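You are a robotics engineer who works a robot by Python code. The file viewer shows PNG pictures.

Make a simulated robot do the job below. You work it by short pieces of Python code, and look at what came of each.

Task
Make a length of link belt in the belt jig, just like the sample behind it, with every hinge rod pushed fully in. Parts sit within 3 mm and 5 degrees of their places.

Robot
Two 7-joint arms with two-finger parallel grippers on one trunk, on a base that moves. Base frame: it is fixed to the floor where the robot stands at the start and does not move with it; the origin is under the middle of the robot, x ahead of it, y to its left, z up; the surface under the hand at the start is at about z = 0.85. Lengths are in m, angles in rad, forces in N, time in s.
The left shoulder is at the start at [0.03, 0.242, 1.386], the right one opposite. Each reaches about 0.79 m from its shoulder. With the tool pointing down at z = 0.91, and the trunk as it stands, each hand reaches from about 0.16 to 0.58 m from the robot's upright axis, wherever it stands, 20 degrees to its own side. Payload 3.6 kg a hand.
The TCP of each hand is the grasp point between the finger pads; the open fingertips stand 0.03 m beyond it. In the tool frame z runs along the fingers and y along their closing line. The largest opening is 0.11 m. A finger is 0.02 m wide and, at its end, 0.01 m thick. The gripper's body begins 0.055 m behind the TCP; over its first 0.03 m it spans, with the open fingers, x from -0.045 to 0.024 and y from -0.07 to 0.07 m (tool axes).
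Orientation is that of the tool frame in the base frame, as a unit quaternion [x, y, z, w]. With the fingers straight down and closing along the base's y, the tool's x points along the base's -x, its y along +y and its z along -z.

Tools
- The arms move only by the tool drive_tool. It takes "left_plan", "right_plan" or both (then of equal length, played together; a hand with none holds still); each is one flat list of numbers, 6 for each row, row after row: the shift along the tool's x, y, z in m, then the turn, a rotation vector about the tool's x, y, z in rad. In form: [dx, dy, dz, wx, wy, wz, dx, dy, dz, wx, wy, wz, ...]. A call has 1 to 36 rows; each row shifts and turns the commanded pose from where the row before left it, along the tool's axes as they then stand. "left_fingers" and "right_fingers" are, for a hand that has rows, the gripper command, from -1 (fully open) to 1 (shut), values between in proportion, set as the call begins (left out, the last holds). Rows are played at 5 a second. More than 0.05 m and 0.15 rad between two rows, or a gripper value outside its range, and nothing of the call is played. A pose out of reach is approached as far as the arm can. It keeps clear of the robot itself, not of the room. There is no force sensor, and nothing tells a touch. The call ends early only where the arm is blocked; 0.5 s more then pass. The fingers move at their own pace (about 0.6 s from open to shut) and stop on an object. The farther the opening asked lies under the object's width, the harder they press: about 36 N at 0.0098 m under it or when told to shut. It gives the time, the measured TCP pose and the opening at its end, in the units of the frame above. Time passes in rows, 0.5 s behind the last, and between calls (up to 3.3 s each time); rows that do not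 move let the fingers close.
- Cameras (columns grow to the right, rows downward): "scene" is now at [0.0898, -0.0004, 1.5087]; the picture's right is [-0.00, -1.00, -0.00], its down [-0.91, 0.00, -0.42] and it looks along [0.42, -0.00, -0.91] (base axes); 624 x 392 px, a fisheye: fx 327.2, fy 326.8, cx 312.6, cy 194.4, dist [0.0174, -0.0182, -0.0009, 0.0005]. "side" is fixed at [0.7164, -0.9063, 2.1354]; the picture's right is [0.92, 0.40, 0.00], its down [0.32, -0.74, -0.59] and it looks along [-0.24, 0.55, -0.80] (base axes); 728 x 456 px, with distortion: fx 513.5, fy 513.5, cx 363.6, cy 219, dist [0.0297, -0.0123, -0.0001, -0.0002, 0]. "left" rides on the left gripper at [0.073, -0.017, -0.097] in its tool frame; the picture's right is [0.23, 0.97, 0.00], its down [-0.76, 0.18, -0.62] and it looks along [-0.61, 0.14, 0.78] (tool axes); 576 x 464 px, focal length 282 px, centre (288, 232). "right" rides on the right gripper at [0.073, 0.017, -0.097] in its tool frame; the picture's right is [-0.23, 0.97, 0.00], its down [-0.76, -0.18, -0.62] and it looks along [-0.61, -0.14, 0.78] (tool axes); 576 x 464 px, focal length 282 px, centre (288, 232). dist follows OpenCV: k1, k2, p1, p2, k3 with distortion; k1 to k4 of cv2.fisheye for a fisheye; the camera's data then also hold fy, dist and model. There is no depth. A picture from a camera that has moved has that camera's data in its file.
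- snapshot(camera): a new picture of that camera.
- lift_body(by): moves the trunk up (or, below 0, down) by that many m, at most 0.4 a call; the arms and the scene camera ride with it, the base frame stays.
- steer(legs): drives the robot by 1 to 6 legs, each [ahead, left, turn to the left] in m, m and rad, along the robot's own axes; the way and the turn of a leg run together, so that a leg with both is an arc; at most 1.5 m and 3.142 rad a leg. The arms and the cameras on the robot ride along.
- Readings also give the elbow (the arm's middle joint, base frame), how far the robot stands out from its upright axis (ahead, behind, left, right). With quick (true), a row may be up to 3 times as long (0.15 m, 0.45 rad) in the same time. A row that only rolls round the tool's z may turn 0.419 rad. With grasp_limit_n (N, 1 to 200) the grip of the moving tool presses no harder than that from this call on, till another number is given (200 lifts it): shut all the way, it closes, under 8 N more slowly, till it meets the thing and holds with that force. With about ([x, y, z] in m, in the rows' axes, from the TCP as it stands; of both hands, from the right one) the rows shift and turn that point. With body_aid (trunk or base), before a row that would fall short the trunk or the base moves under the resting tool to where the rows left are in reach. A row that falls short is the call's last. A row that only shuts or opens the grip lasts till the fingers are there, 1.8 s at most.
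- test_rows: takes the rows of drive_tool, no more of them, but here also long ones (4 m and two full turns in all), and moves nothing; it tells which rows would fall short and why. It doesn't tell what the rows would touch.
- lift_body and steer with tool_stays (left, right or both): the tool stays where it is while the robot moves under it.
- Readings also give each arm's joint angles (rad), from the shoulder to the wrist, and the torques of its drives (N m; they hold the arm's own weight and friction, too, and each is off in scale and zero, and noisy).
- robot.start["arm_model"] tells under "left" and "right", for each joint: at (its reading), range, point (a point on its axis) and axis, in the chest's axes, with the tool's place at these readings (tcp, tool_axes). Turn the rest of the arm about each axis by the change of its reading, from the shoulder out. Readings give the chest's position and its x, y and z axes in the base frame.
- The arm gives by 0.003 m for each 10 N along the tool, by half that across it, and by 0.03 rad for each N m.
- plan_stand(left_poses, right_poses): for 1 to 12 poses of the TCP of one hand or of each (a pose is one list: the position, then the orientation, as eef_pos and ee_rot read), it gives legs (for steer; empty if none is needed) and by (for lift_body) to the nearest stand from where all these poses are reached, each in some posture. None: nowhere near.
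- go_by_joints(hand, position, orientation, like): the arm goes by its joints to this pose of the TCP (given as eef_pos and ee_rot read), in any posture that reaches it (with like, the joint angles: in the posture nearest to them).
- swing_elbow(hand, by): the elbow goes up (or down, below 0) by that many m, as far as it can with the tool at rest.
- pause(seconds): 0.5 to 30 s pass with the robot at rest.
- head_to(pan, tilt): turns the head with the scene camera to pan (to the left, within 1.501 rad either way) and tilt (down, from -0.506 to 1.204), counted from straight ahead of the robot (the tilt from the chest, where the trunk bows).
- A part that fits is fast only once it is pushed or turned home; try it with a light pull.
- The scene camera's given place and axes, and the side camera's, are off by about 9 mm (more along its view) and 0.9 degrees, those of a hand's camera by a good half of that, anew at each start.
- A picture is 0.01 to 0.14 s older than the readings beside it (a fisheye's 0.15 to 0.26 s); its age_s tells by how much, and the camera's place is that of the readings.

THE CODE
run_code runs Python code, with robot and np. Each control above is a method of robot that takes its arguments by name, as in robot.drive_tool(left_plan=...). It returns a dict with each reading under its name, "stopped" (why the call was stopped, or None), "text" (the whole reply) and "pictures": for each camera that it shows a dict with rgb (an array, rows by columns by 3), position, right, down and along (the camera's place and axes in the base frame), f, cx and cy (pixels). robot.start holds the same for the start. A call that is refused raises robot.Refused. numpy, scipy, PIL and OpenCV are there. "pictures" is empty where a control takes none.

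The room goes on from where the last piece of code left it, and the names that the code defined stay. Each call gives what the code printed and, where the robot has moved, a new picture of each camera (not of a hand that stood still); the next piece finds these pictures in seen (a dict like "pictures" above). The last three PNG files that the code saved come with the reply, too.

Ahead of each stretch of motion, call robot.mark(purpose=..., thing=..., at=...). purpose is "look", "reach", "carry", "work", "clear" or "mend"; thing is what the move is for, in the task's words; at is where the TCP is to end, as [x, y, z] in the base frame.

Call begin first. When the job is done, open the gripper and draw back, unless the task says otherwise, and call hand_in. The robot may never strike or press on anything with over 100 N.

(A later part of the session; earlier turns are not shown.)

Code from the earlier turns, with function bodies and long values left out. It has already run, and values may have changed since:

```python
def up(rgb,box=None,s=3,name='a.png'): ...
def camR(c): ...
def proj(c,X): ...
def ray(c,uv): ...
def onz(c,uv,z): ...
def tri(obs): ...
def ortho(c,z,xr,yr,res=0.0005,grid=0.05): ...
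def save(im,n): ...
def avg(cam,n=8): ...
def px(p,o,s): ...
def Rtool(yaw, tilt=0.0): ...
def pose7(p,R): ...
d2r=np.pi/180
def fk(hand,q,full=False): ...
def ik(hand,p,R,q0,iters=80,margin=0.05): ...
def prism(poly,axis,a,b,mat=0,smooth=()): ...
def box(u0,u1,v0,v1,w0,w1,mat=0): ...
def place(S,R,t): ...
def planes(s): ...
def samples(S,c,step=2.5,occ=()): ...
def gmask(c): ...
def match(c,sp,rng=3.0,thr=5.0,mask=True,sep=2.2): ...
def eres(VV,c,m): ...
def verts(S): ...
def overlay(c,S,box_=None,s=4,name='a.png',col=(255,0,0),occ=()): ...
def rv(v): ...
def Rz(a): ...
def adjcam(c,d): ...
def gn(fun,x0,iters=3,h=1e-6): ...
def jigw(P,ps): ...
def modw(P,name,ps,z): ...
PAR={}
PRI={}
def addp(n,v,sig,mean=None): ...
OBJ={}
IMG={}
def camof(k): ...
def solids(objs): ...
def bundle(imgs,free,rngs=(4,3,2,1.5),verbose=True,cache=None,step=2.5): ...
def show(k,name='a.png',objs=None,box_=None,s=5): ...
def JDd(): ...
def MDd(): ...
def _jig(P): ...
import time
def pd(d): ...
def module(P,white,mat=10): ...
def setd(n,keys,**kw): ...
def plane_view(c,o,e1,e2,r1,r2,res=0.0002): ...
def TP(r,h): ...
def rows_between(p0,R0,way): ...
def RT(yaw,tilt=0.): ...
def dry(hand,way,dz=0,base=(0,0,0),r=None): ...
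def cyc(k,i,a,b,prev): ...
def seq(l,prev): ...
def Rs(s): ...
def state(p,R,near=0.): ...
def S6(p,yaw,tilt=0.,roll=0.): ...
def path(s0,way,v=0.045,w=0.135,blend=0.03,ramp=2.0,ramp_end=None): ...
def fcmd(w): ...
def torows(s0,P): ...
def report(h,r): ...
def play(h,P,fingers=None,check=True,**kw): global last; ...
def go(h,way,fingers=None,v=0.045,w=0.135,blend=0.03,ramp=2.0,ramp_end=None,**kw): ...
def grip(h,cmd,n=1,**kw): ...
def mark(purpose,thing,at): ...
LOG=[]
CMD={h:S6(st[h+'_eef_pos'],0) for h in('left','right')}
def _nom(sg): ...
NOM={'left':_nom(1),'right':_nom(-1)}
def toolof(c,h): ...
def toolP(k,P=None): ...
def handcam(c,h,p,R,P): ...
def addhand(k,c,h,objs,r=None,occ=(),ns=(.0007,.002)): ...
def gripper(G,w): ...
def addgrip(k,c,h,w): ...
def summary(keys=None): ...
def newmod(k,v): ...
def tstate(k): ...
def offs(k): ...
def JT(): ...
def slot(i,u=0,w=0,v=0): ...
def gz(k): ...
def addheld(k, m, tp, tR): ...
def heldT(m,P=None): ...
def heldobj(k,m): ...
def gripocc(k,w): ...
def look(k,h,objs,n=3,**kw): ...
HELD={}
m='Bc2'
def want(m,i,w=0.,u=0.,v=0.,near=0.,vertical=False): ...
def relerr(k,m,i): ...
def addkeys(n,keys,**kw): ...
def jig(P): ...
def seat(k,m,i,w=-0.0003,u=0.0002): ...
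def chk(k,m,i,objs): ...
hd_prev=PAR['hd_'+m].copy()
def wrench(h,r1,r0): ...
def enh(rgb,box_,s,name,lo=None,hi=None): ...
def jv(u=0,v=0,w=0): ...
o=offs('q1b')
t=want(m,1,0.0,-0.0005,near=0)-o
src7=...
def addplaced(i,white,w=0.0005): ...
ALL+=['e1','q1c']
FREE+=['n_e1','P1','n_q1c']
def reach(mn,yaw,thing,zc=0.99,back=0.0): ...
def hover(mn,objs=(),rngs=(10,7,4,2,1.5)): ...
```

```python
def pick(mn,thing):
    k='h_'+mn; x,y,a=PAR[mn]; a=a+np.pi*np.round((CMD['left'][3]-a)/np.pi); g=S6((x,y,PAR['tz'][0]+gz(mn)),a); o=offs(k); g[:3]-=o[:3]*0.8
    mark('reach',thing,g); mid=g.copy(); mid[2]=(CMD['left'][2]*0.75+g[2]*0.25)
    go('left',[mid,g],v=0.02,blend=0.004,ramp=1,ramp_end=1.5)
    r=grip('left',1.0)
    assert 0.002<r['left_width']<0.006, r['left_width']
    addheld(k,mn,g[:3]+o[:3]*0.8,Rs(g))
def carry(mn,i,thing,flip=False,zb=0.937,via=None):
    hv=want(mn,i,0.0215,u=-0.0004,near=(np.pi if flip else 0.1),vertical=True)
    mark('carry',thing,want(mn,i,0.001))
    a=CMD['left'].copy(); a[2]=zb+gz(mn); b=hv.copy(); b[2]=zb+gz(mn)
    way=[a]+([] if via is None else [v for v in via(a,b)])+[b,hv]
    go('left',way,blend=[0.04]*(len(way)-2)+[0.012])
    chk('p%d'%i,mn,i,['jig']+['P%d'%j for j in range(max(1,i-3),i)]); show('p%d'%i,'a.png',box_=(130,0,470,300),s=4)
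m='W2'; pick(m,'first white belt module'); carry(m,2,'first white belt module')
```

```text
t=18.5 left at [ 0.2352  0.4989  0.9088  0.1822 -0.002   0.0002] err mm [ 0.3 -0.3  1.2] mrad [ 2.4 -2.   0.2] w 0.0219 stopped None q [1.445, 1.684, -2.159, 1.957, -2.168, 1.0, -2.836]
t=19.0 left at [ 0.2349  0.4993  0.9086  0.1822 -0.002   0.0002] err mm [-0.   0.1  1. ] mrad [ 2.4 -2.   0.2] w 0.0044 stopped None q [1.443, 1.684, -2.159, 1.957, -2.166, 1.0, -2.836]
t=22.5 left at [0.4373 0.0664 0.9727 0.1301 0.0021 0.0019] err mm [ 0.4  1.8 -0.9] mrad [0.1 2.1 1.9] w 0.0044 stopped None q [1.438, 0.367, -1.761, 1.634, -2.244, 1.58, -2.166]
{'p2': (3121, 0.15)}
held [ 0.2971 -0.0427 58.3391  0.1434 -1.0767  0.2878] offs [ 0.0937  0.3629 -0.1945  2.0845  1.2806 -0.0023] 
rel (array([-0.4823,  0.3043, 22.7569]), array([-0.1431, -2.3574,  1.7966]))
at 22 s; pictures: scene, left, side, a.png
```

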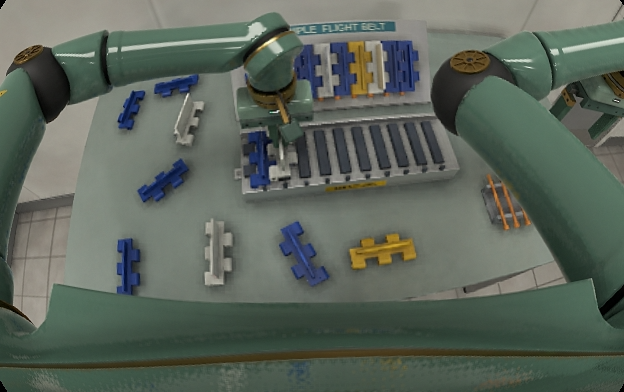

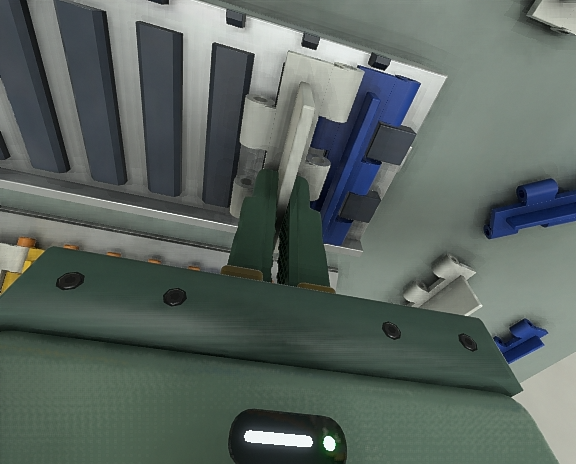

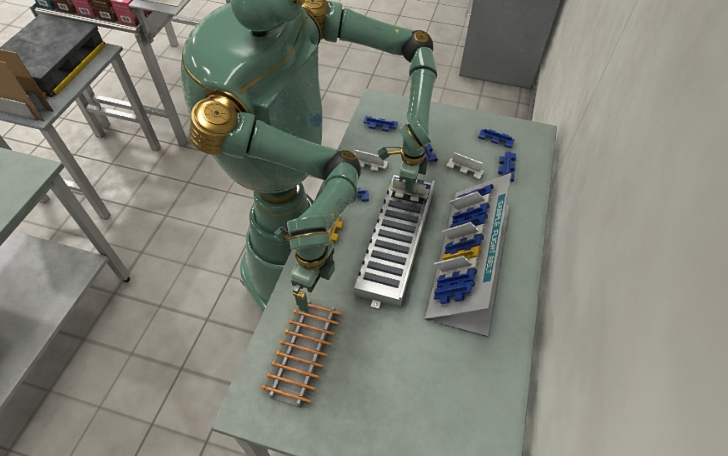

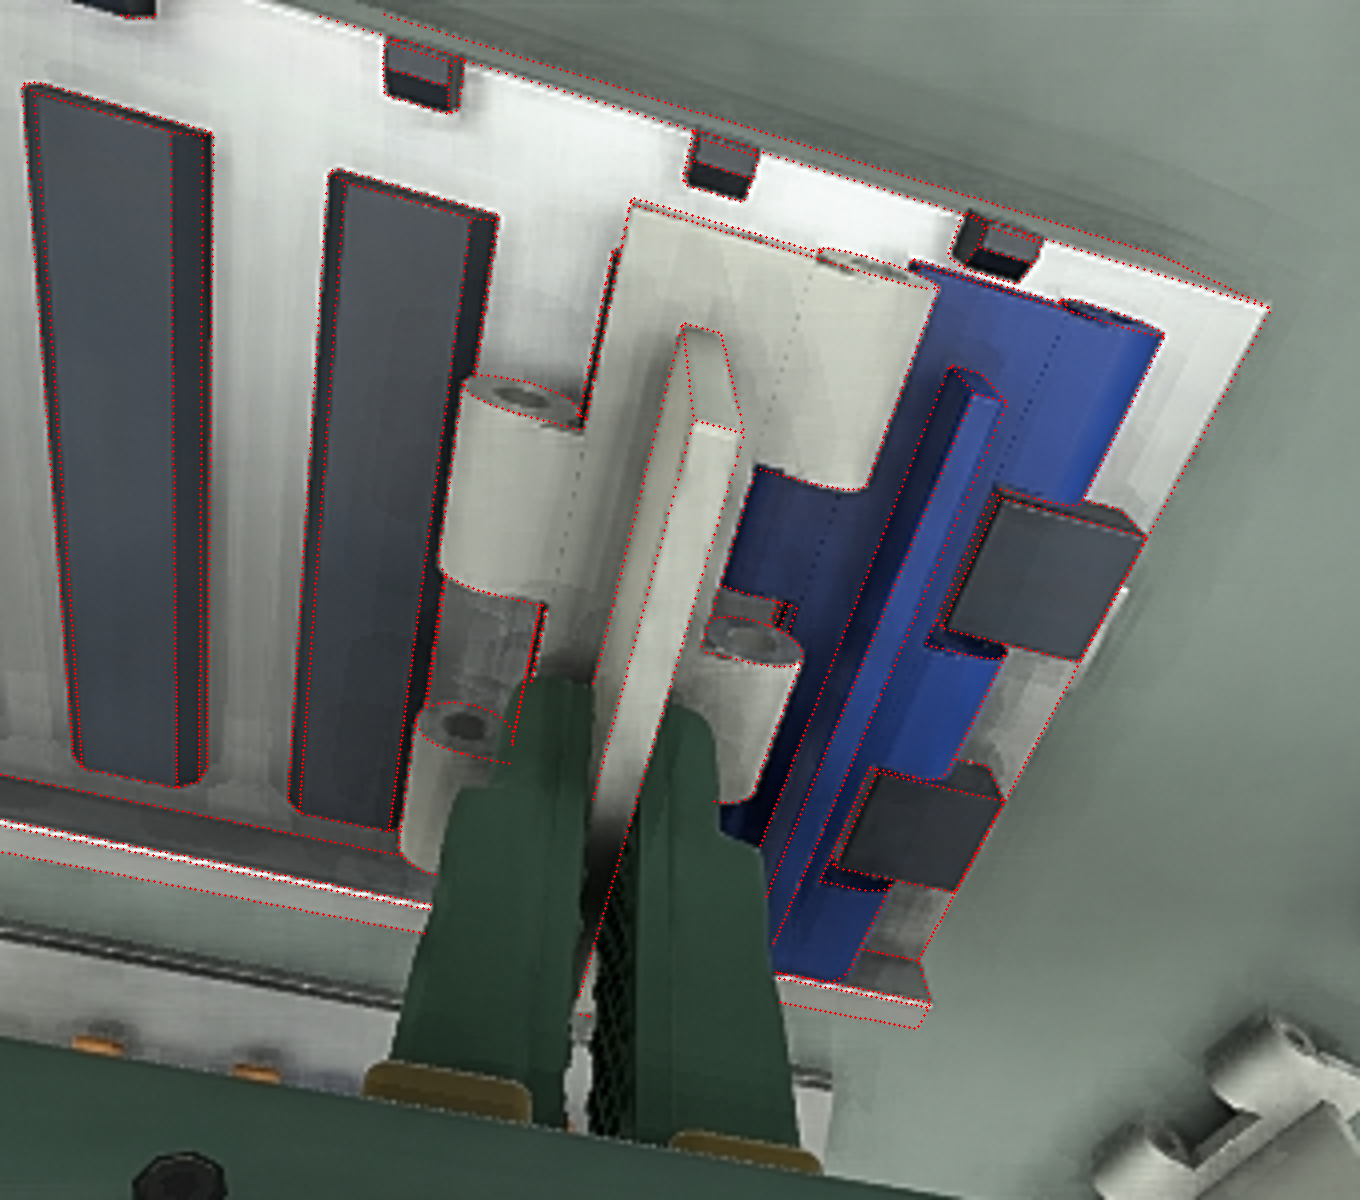

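```python
def seat(k,m,i,w=0.0008,u=-0.0004,v=0.0):
    o=offs(k); t=want(m,i,w,u,v,near=CMD['left'][3]); t[4:]=np.clip(t[4:],-0.012,0.012); t=t-o
    mid=t.copy(); mid[2]+=0.017; print('corr',(mid-CMD['left'])*1000)
    n0=len(LOG)-1
    go('left',[mid,t],v=0.006,blend=0.002,ramp=1,ramp_end=1.5)
    chk('q%d'%i,m,i,['jig']+['P%d'%j for j in range(max(1,i-3),i)]); print('force',wrench('left',LOG[-1][2],LOG[n0][2])[2])
    show('q%d'%i,'a.png',box_=(130,0,470,300),s=4)
bundle(['p2'],['P1','n_p2','hd_W2'],(2,1.5)); print(PAR['P1']*1000,relerr('p2',m,2))
seat('p2',m,2,v=-0.0002)
```

```text
{'p2': (3121, 0.14)}
[-0.4615 -0.6409  1.0338 -4.3284  2.713  -0.0604] (array([-0.4757,  0.2731, 22.6987]), array([-0.127 , -2.6409,  1.8926]))
corr [ 0.2903 -0.4472 -4.8994 -1.8928 -2.6407  0.1302]
t=23.8 left at [0.435  0.063  0.9596 0.1322 0.0186 0.0088] err mm [-2.2 -1.1  7.9] mrad [ 4.  21.3  8.7] w 0.0042 stopped None q [1.415, 0.347, -1.78, 1.614, -2.272, 1.557, -2.143]
{'q2': (3135, 0.17)}
held [ -3.4595   0.3309  58.4892  -5.6712 -76.1009  -0.6449] offs [-2.6541 -1.3435  7.6051  5.0633 20.2508  8.7886] 
rel (array([ 1.5102, -0.6029,  8.5826]), array([ 14.7269, -93.6905,   3.4451]))
force [-6.2235  1.579  18.7343]
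at 24 s; pictures: scene, left, side, a.png
```

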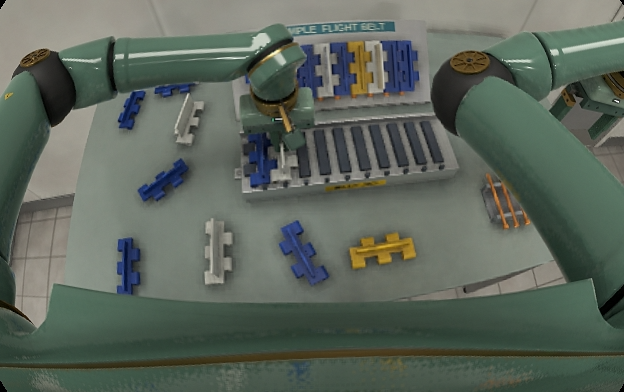

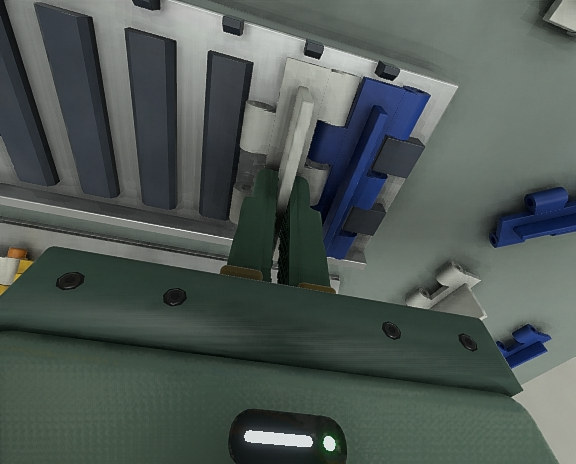

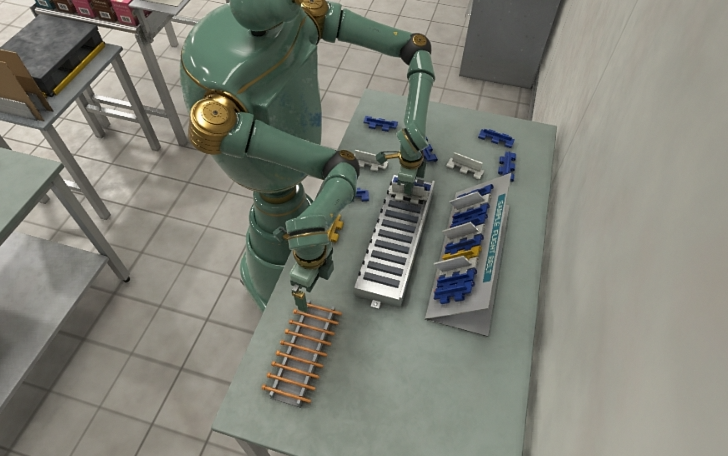

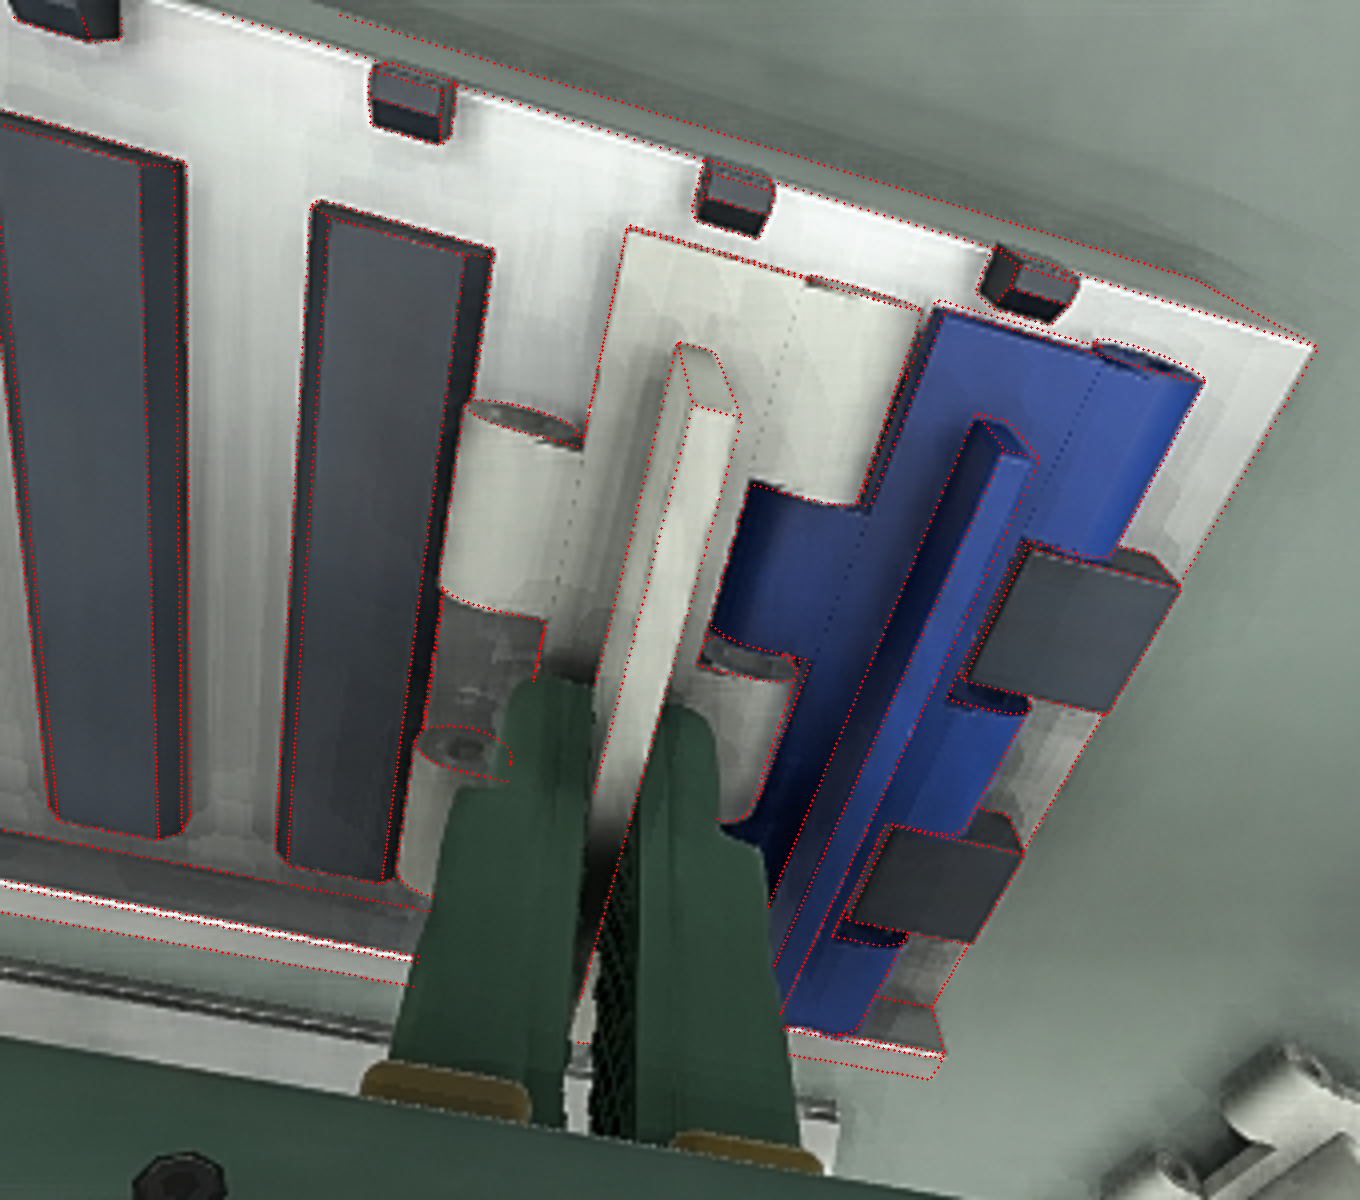

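```python
for h in('left','right'): addp('k_'+h,[0,-0.5,-0.5],[0.4,0.4,0.4])
def handcam(c,h,p,R,P):
    t,M=NOM[h]; d=P['m_'+h]; o=dict(c); o['position']=p+R@(t+d[:3]); o['right'],o['down'],o['along']=M@rv(d[3:]).T@R.T
    k=P['k_'+h]; o['f']=c['f']+k[0]; o['cx']=c['cx']+k[1]; o['cy']=c['cy']+k[2]; return o
_ah=addhand
def addhand(k,c,h,objs,r=None,occ=(),ns=(.0005,.002)):
    _ah(k,c,h,objs,r,occ,ns); IMG[k]['deps'].append('k_'+h)
for k,I in IMG.items():
    for h in('left','right'):
        if 'm_'+h in I['deps'] and 'k_'+h not in I['deps']: I['deps'].append('k_'+h)
def rename_held(k,m,new,sig=None):
    addp('hd_'+new,PAR['hd_'+m],PRI['hd_'+m][1] if sig is None else sig); HELD[new]=HELD[m]; heldobj(k,new)
rename_held('q2','W2','W2b',[.002,.0006,.002,.01,.05,.01]); PAR['hd_W2'][:]=np.array([0.2971,-0.0427,58.3391,0.1434,-1.0767,0.2878])/1000
def clone(k,new):
    addp(new,PAR[k],PRI[k][1],PRI[k][0]); f=OBJ[k][0]; OBJ[new]=((lambda P: f({**P,k:P[new]})),[new]+OBJ[k][1][1:])
clone('P1','P1b'); IMG['q2']['objs']=['jig','P1b','H_q2']
IMG['h_W2']['objs']=['W2','Bb','Bd']; IMG['p2']['objs']+=['W3','Be','Bf']; IMG['p1']['objs']+=['W3','Be']
ALL+=['h_W2','p2','q2']; FREE+=['n_h_W2','n_p2','n_q2','hd_W2','hd_W2b','P1b','k_left','k_right']
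t0=time.time(); sd=bundle(ALL,FREE,(3,2,1.5,1.5)); print(time.time()-t0)
summary(['jig','tz','m_left','k_left','k_right','P1','P1b','hd_Bc2','hd_W2','hd_W2b']+['n_'+k for k in ALL if 'n_'+k in PAR]); print(relerr('p2','W2',2),relerr('q2','W2b',2),relerr('p1','Bc2',1))
show('q2','a.png',box_=(220,30,440,280),s=6); up(IMG['q2']['c']['rgb'],(220,30,440,280),6,'b.png'); up(avg('side',6)['rgb'],(380,160,450,215),16,'c.png')
```

```text
{'s_left': (3238, 0.18), 's_right': (1442, 0.16), 's_side': (1653, 0.19), 's_scene': (2710, 0.3), 's1_scene': (3048, 0.3), 'h_Bc': (1191, 0.18), 'r1': (1149, 0.18), 'g_l0': (608, 0.24), 'g_r0': (651, 0.22), 'g_l1': (595, 0.39), 'g1': (785, 0.26), 'p1': (2757, 0.11), 'e1': (2661, 0.12), 'q1c': (2672, 0.11), 'h_W2': (1164, 0.17), 'p2': (3396, 0.11), 'q2': (3139, 0.13)}
18.655743837356567
{'p': 38.2, 'bl': 50.0, 'bw': 11.1, 'bh': 4.6, 'u0': -65.5, 'u1': 68.1, 'v0': -214.9, 'v1': 214.2, 'th': 42.0, 'pu0': -66.3, 'pu1': -60.4, 'pw': 3.9, 'ph': 12.7, 'fu': 60.7, 'fh': 13.0, 'ku': 24.1, 'kl': 10.5, 'kv0': 184.8, 'kv1': 208.6, 'kh': 11.6, 'bw2': 8.0, 'bh2': 7.7, 'fu2': 60.6, 'fh2': 13.2, 'pu2': -63.3, 'ph1': 9.0}
{'L': 59.4, 'dw': 10.7, 'dt': 5.6, 'R': 7.4, 'hp': 19.0, 'k0': 11.5, 'k1': 12.5, 'k2': 35.5, 'k3': 36.4, 'rl': 49.6, 'rw': 2.3, 'rh': 13.8, 'fl': 49.6, 'fw': 2.3, 'fh': 39.6}
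jig [454.8 -67.9 892.8 129.7]
tz [848.2]
m_left [  2.1   5.1  -2.4   8.2 -11.6 -12.1]
k_left [ -70.5 -320.1 -387.8]
k_right [ -84.  -297.6 -778.9]
P1 [ -0.3  -0.7   0.3 -10.9   2.7  -2.1]
P1b [ 0.4 -0.3  0.1 -6.7  1.2  3.9]
hd_Bc2 [-1.4  0.  47.5  3.6  0.7  0.3]
hd_W2 [ 0.2  0.  58.6  0.5 -2.2  0.6]
hd_W2b [ -3.5   0.5  58.3  -9.8 -79.    0.1]
n_s_left [-0.1  0.5 -0.2 -0.7  1.2  0.8]
n_s_right [ 0.  -0.1  0.3  0.2  0.1 -0.3]
n_h_Bc [ 0.1  0.3 -0.1  0.3 -1.   0.7]
n_r1 [ 0.2  0.2  0.5  0.6 -0.  -0.4]
n_g1 [ 0.4 -0.4  0.7 -2.   0.  -0.2]
n_p1 [ 0.3 -0.2 -0.1  1.2 -0.9 -2. ]
n_e1 [-0.1 -0.1 -0.5  0.5  0.3  1.4]
n_q1c [ 0.8 -0.4  0.2  0.3 -0.4 -0.3]
n_h_W2 [-0.4 -0.4  0.1  0.2 -0.5 -1. ]
n_p2 [-0.9  1.  -0.3 -1.3  1.1 -0.5]
n_q2 [-0.3 -0.5 -0.7  0.8 -0.3  0.8]
(array([-0.2672,  0.2739, 21.9027]), array([-0.9564, -3.6352,  2.0097])) (array([ 1.659 , -0.5344,  8.343 ]), array([ 18.9043, -96.6464,   3.1237])) (array([ 1.0635,  1.4853, 19.3908]), array([-6.1491,  0.6377, -2.7055]))
at 24 s; pictures: a.png, b.png, c.png
```

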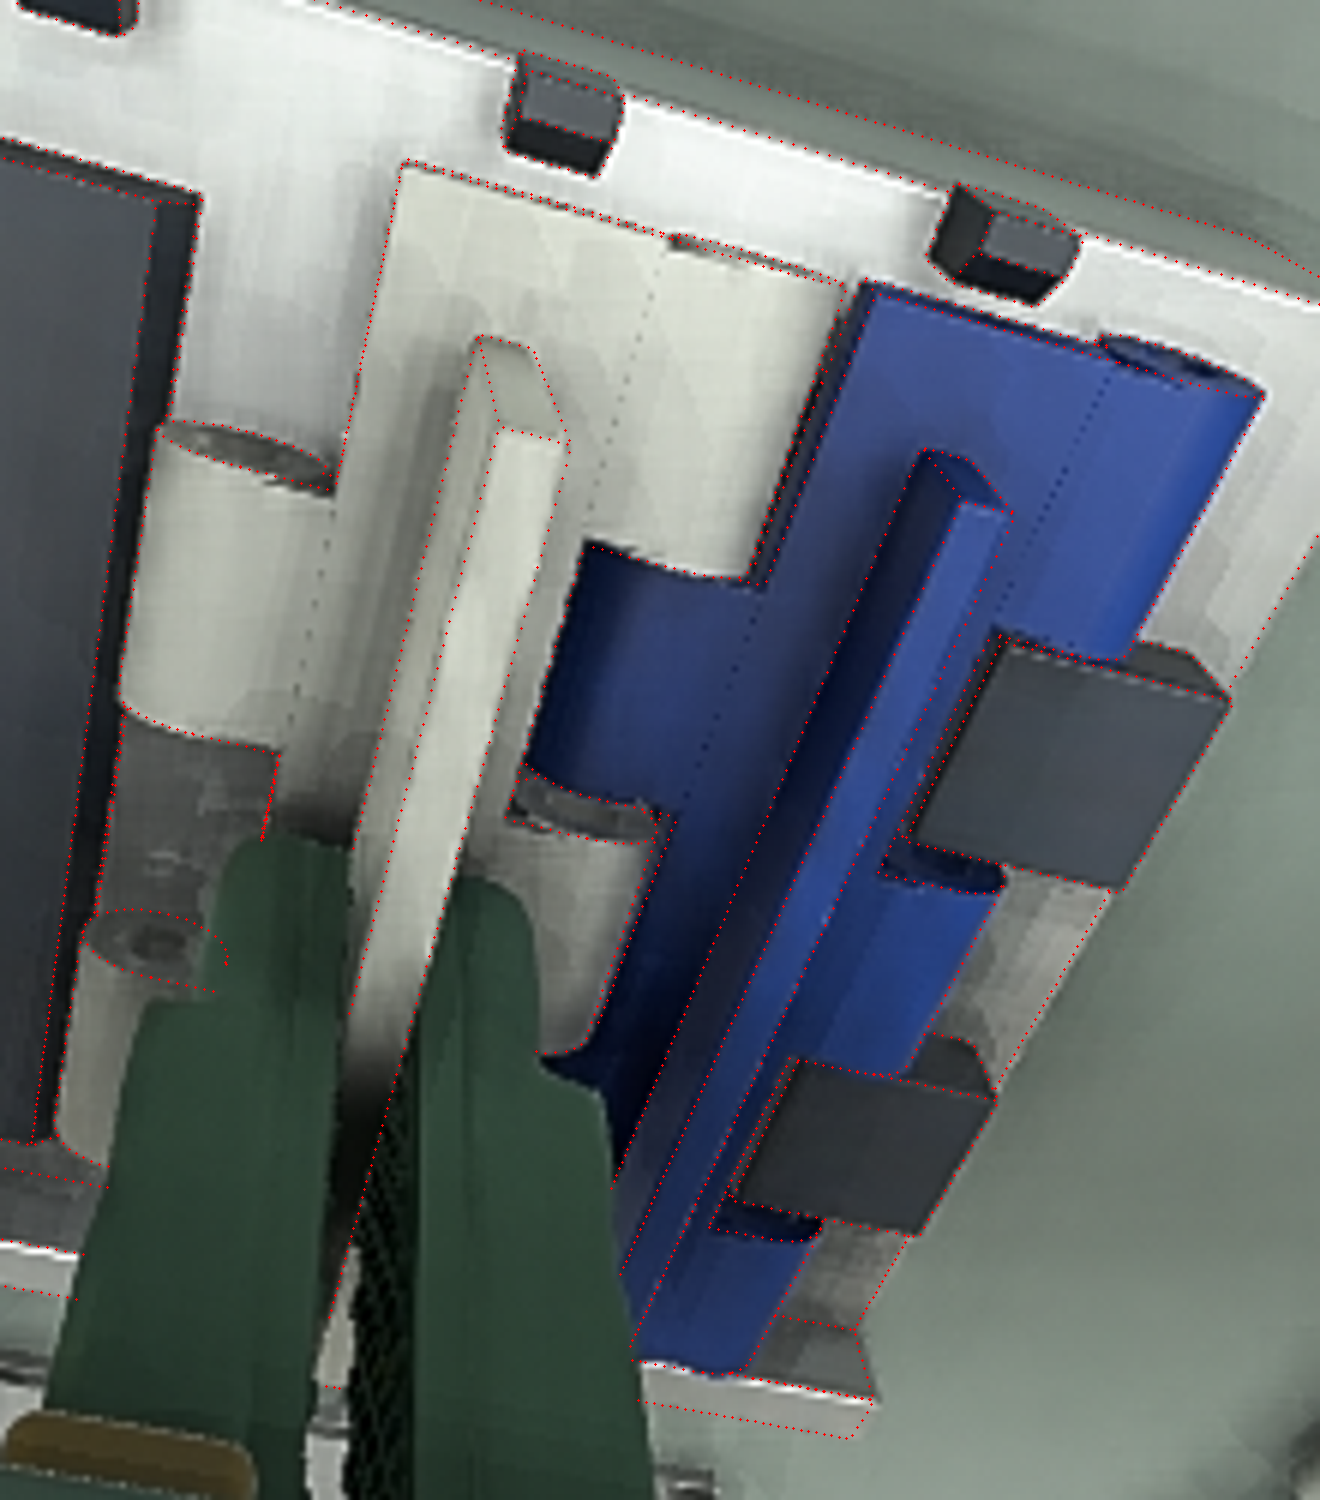

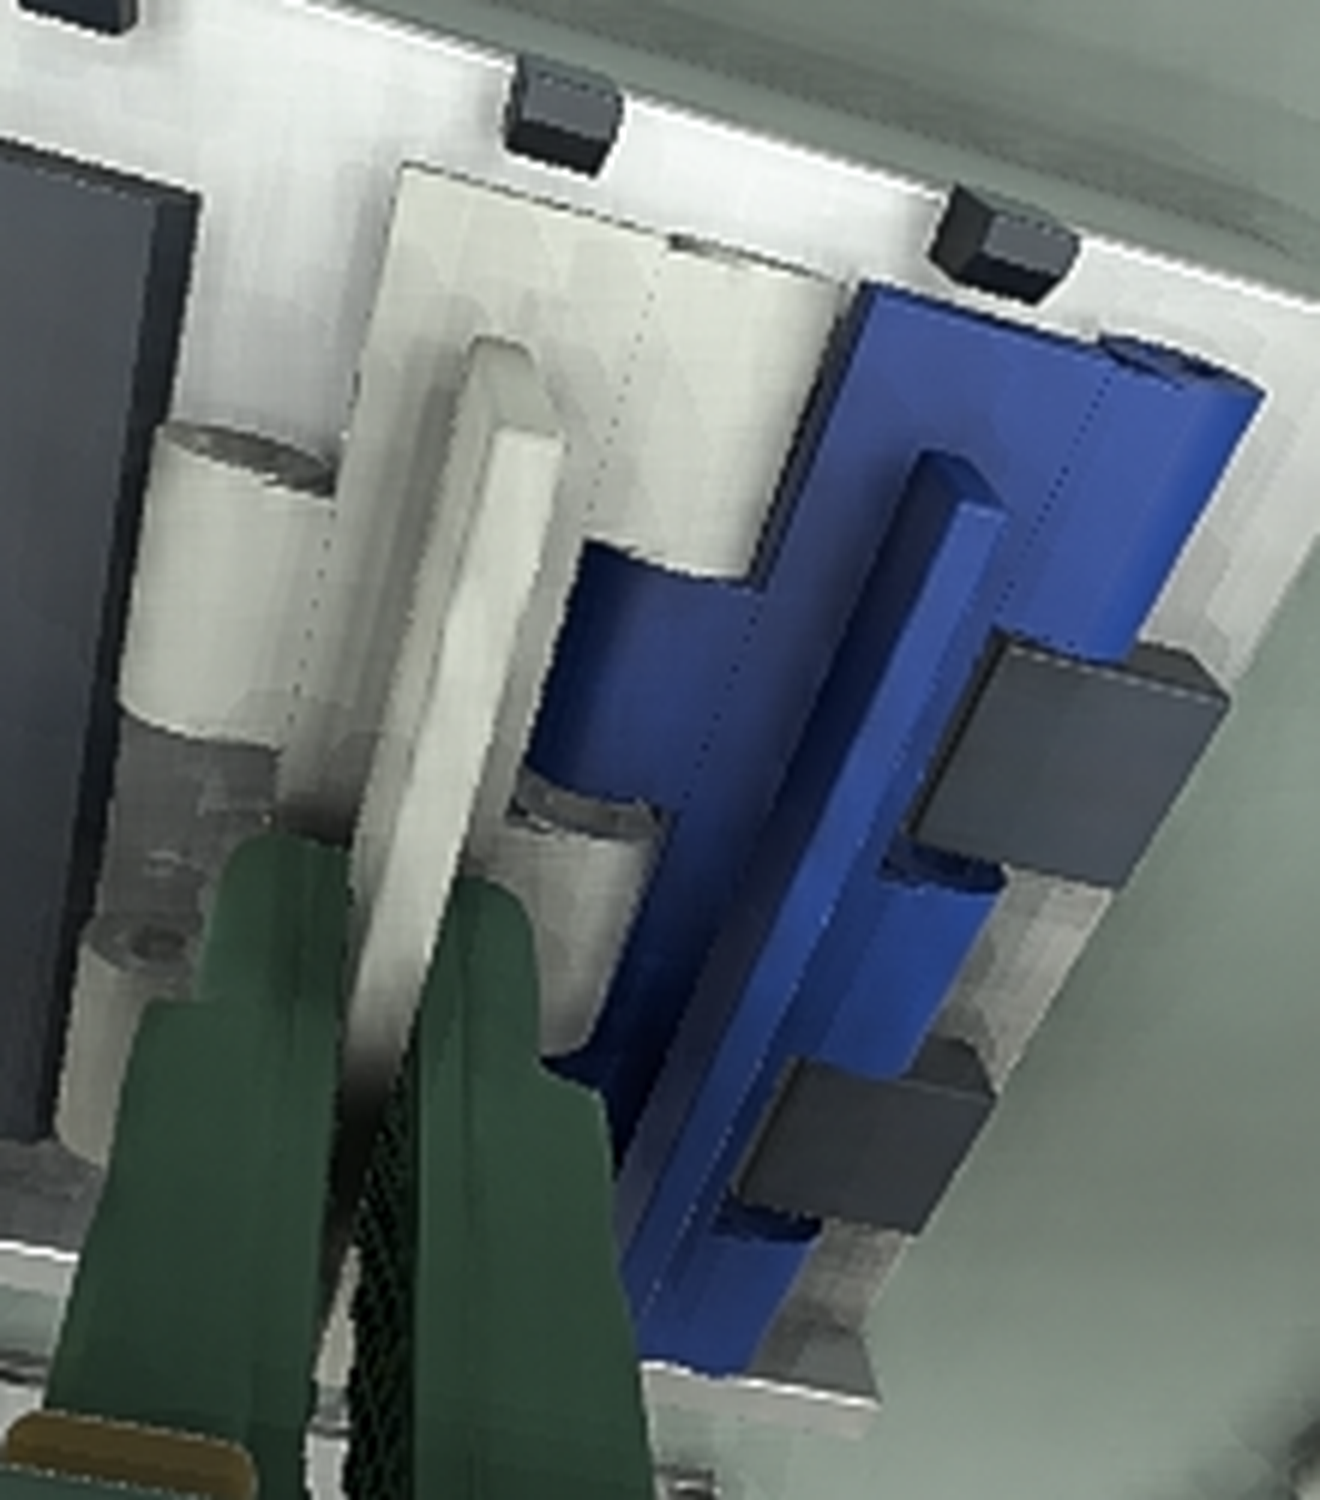

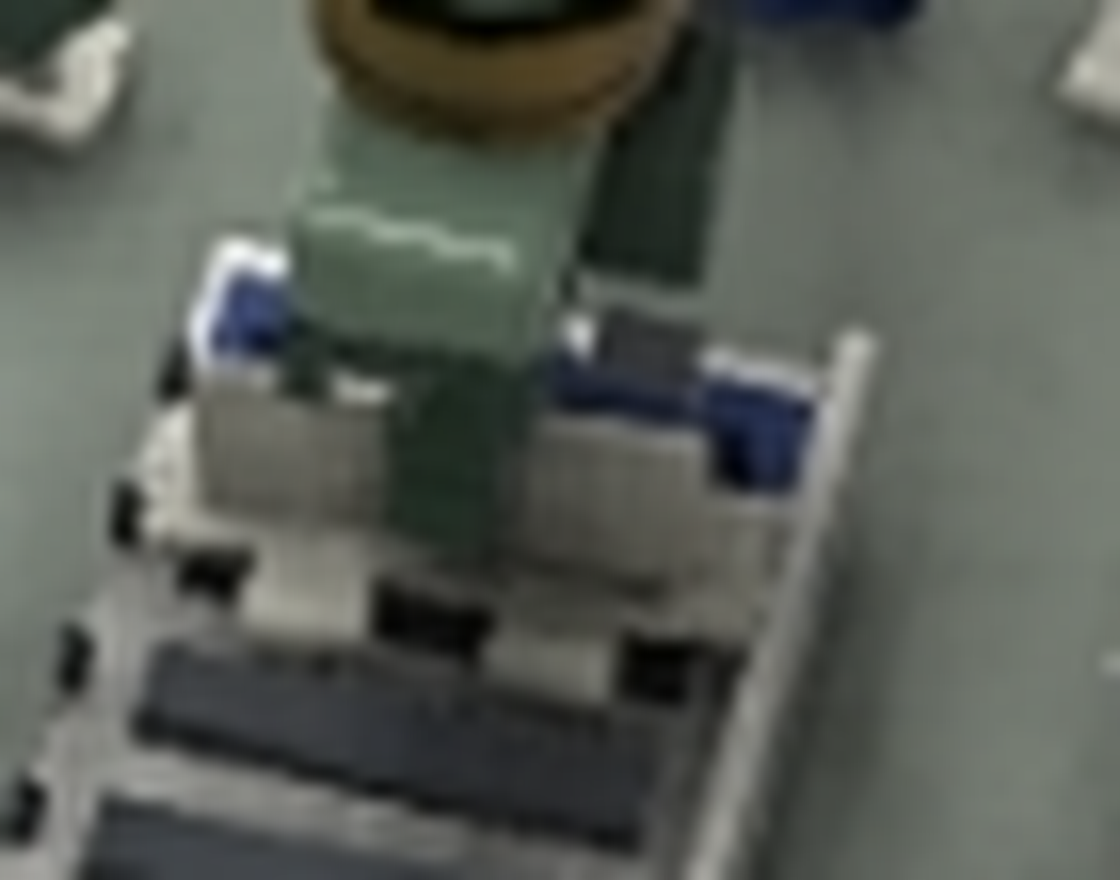

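```python
PAR['P1'][:]=PAR['P1']  # first pose kept for the older pictures
cur={1:'P1b'}
def Pl(i,n=3): return ['jig']+[cur.get(j,'P%d'%j) for j in range(max(1,i-n),i)]
def fresh(i):
    old=cur.get(i,'P%d'%i); new=old+'x'; clone(old,new); cur[i]=new; return new
def chk(k,m,i,extra=()):
    nb=[fresh(i-1)] if i>1 else []
    look(k,'left',Pl(i)); IMG[k]['objs'].append(heldobj(k,m))
    bundle([k],['hd_'+m,'n_'+k],(5,3,2),verbose=False); bundle([k],['hd_'+m,'n_'+k]+nb,(2,1.5))
    print('held',np.round(PAR['hd_'+m]*1000,1),'offs',np.round(offs(k)*1000,1),'\nrel',np.round(relerr(k,m,i),1).ravel(),'nb',[np.round(PAR[n]*1000,1) for n in nb])
addp('hd_W2c',PAR['hd_W2b'],PRI['hd_W2b'][1]); HELD['W2c']=HELD['W2']; m='W2c'
t=tstate('q2')+jv(-0.0015,0.0003,0.0007); t[3]-=0.003; t[5]=0.0; t=t-offs('p2')*[.5,.5,.5,.5,.5,.5]; print((t-CMD['left'])*1000)
mark('mend','first white belt module',t)
go('left',[t],v=0.004,ramp=1)
chk('q2b',m,2); print(wrench('left',LOG[-1][2],IMG['p2']['r'])[2]); show('q2b','a.png',box_=(220,30,440,280),s=5);
```

```text
[-4.067  -1.4762  8.5199  1.0221 19.6354  0.1075]
t=25.0 left at [0.4341 0.0637 0.96   0.1321 0.0164 0.0049] err mm [ 1.   1.  -0.2] mrad [ 3.  -0.6  4.7] w 0.0041 stopped None q [1.419, 0.354, -1.778, 1.634, -2.272, 1.559, -2.135]
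{'q2b': (3139, 0.12)}
held [ -3.6   0.1  58.   -3.4 -82.9   1.8] offs [ 0.5 -0.2  1.1  4.5 -2.5  4.1] 
rel [  0.3  -1.3  10.6   7.9 -97.3   1.9] nb [array([ 0.3, -0.2, -0. , -7.9,  0.3,  3.7])]
[ 0.1139 -0.3626 -0.3119]
at 25 s; pictures: scene, side, a.png
```

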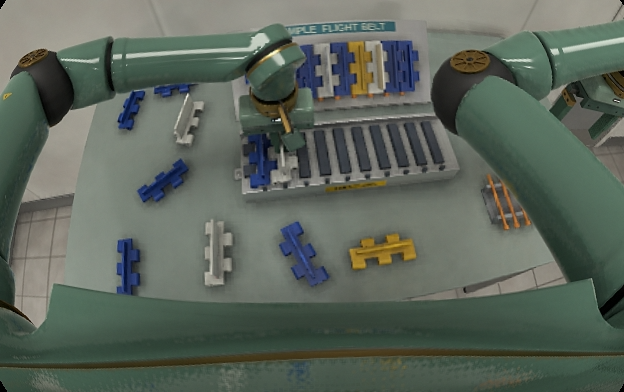

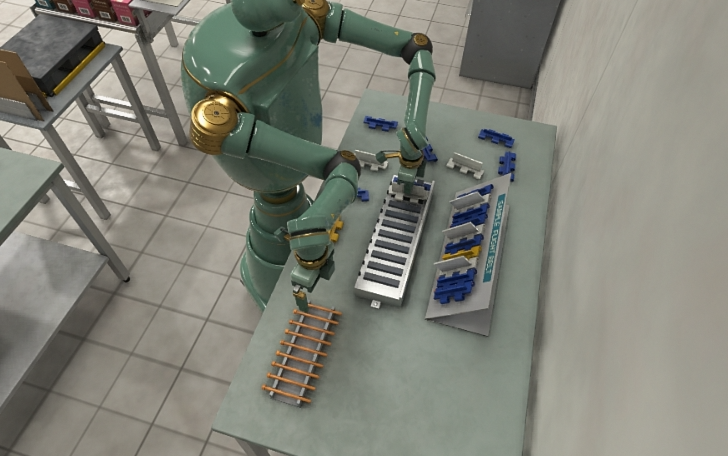

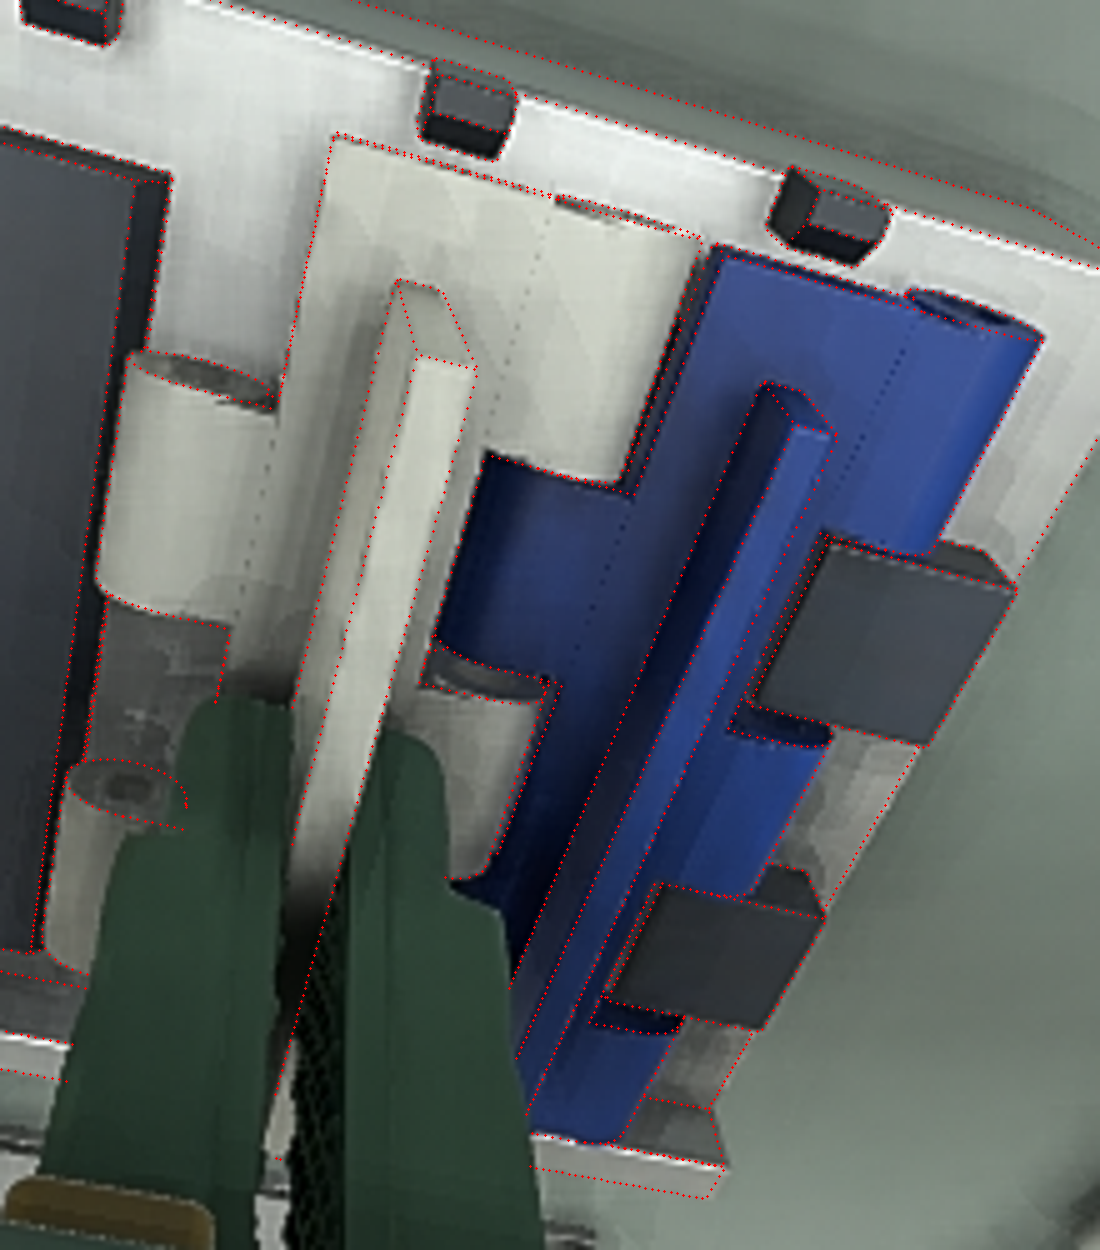

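```python
o=offs('q2b'); t=want(m,2,0.0065,-0.0005,-0.0002)-o*[1,1,0.5,1,0,1]; print((t-CMD['left'])*1000)
mark('carry','first white belt module',want(m,2,0))
go('left',[CMD['left']+jv(-0.0006,0.0009,0),t],v=0.003,w=0.025,blend=0.0005,ramp=1)
chk('q2c',m,2); print(wrench('left',LOG[-1][2],IMG['p2']['r'])[2]); show('q2c','a.png',box_=(220,30,440,280),s=5);
```

```text
[  4.586    2.1261  -3.3644  -1.9413 -99.8858  -7.6145]
t=26.5 left at [ 0.4382  0.065   0.9572  0.1345 -0.0786 -0.0067] err mm [0.5 0.2 0.3] mrad [7.3 4.2 0.6] w 0.0041 stopped None q [1.403, 0.346, -1.758, 1.539, -2.168, 1.566, -2.25]
{'q2c': (3144, 0.13)}
held [ -3.7   0.1  58.2  -1.  -83.9   1. ] offs [ 0.9 -0.2  0.5  6.6  3.5  0.4] 
rel [ 0.2 -0.5  6.3 -6.  -4.6  3.1] nb [array([-0. , -0.4,  0.3, -9.7,  0.7, -0.2])]
[ 0.567  -0.5951 -0.4776]
at 27 s; pictures: scene, left, side, a.png
```

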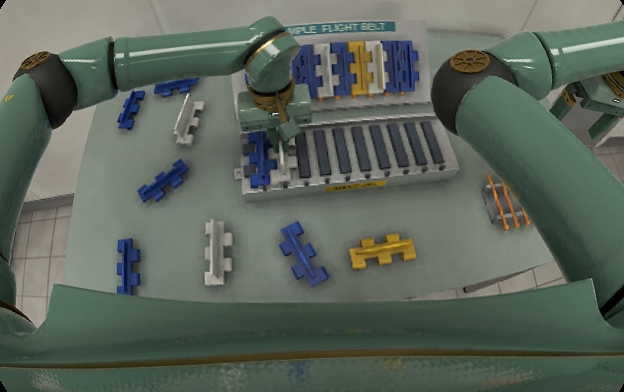

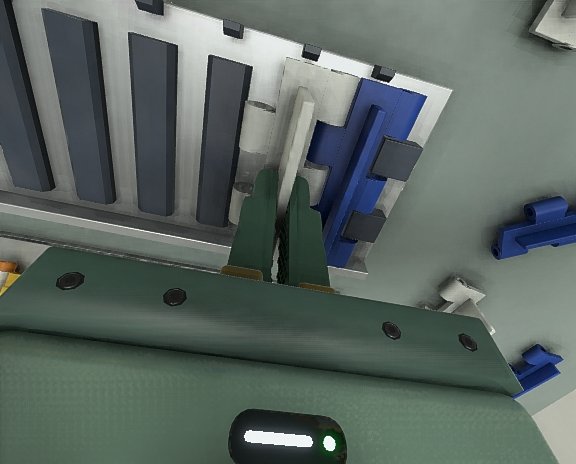

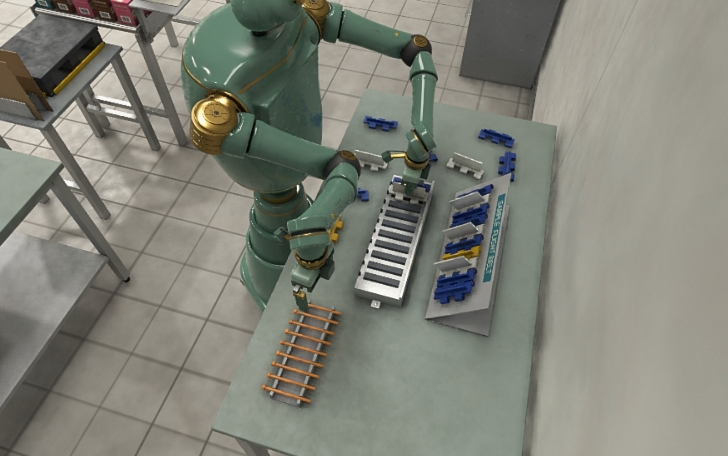

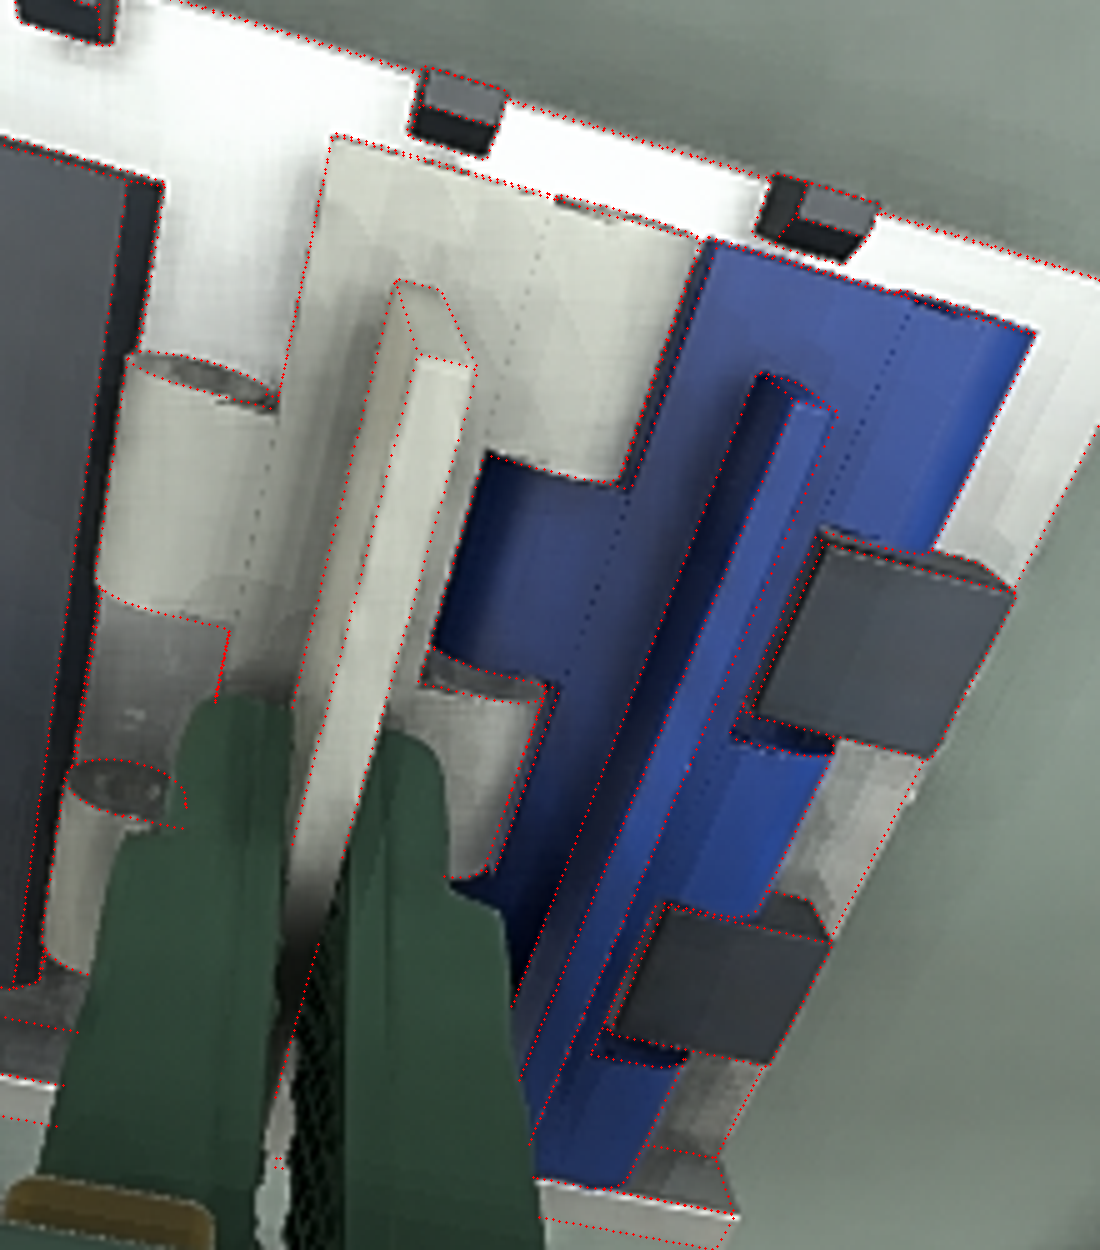

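```python
a=CMD['left']+jv(-0.0009,0.0003,-0.0005); t=a+jv(0,0,-0.0060)
go('left',[a,t],v=0.003,blend=0.0005,ramp=1)
chk('q2d',m,2); print(wrench('left',LOG[-1][2],IMG['p2']['r'])[2]); show('q2d','a.png',box_=(220,30,440,280),s=5);
```

```text
t=27.6 left at [ 0.4377  0.0641  0.9511  0.1324 -0.0805 -0.0047] err mm [ 0.9 -0.9  0.7] mrad [5.2 2.4 2.7] w 0.0041 stopped None q [1.393, 0.342, -1.761, 1.529, -2.169, 1.557, -2.25]
{'q2d': (3202, 0.14)}
held [ -3.7   0.1  58.2  -1.3 -83.4   1.9] offs [ 1.1 -0.4  1.7  6.   2.2  1.6] 
rel [-0.6 -0.3  0.9 -4.6 -2.8  1.5] nb [array([-0.1, -0.4,  0.3, -9.7,  0.7, -0.9])]
[0.5142 0.252  0.9564]
at 28 s; pictures: scene, left, side, a.png
```

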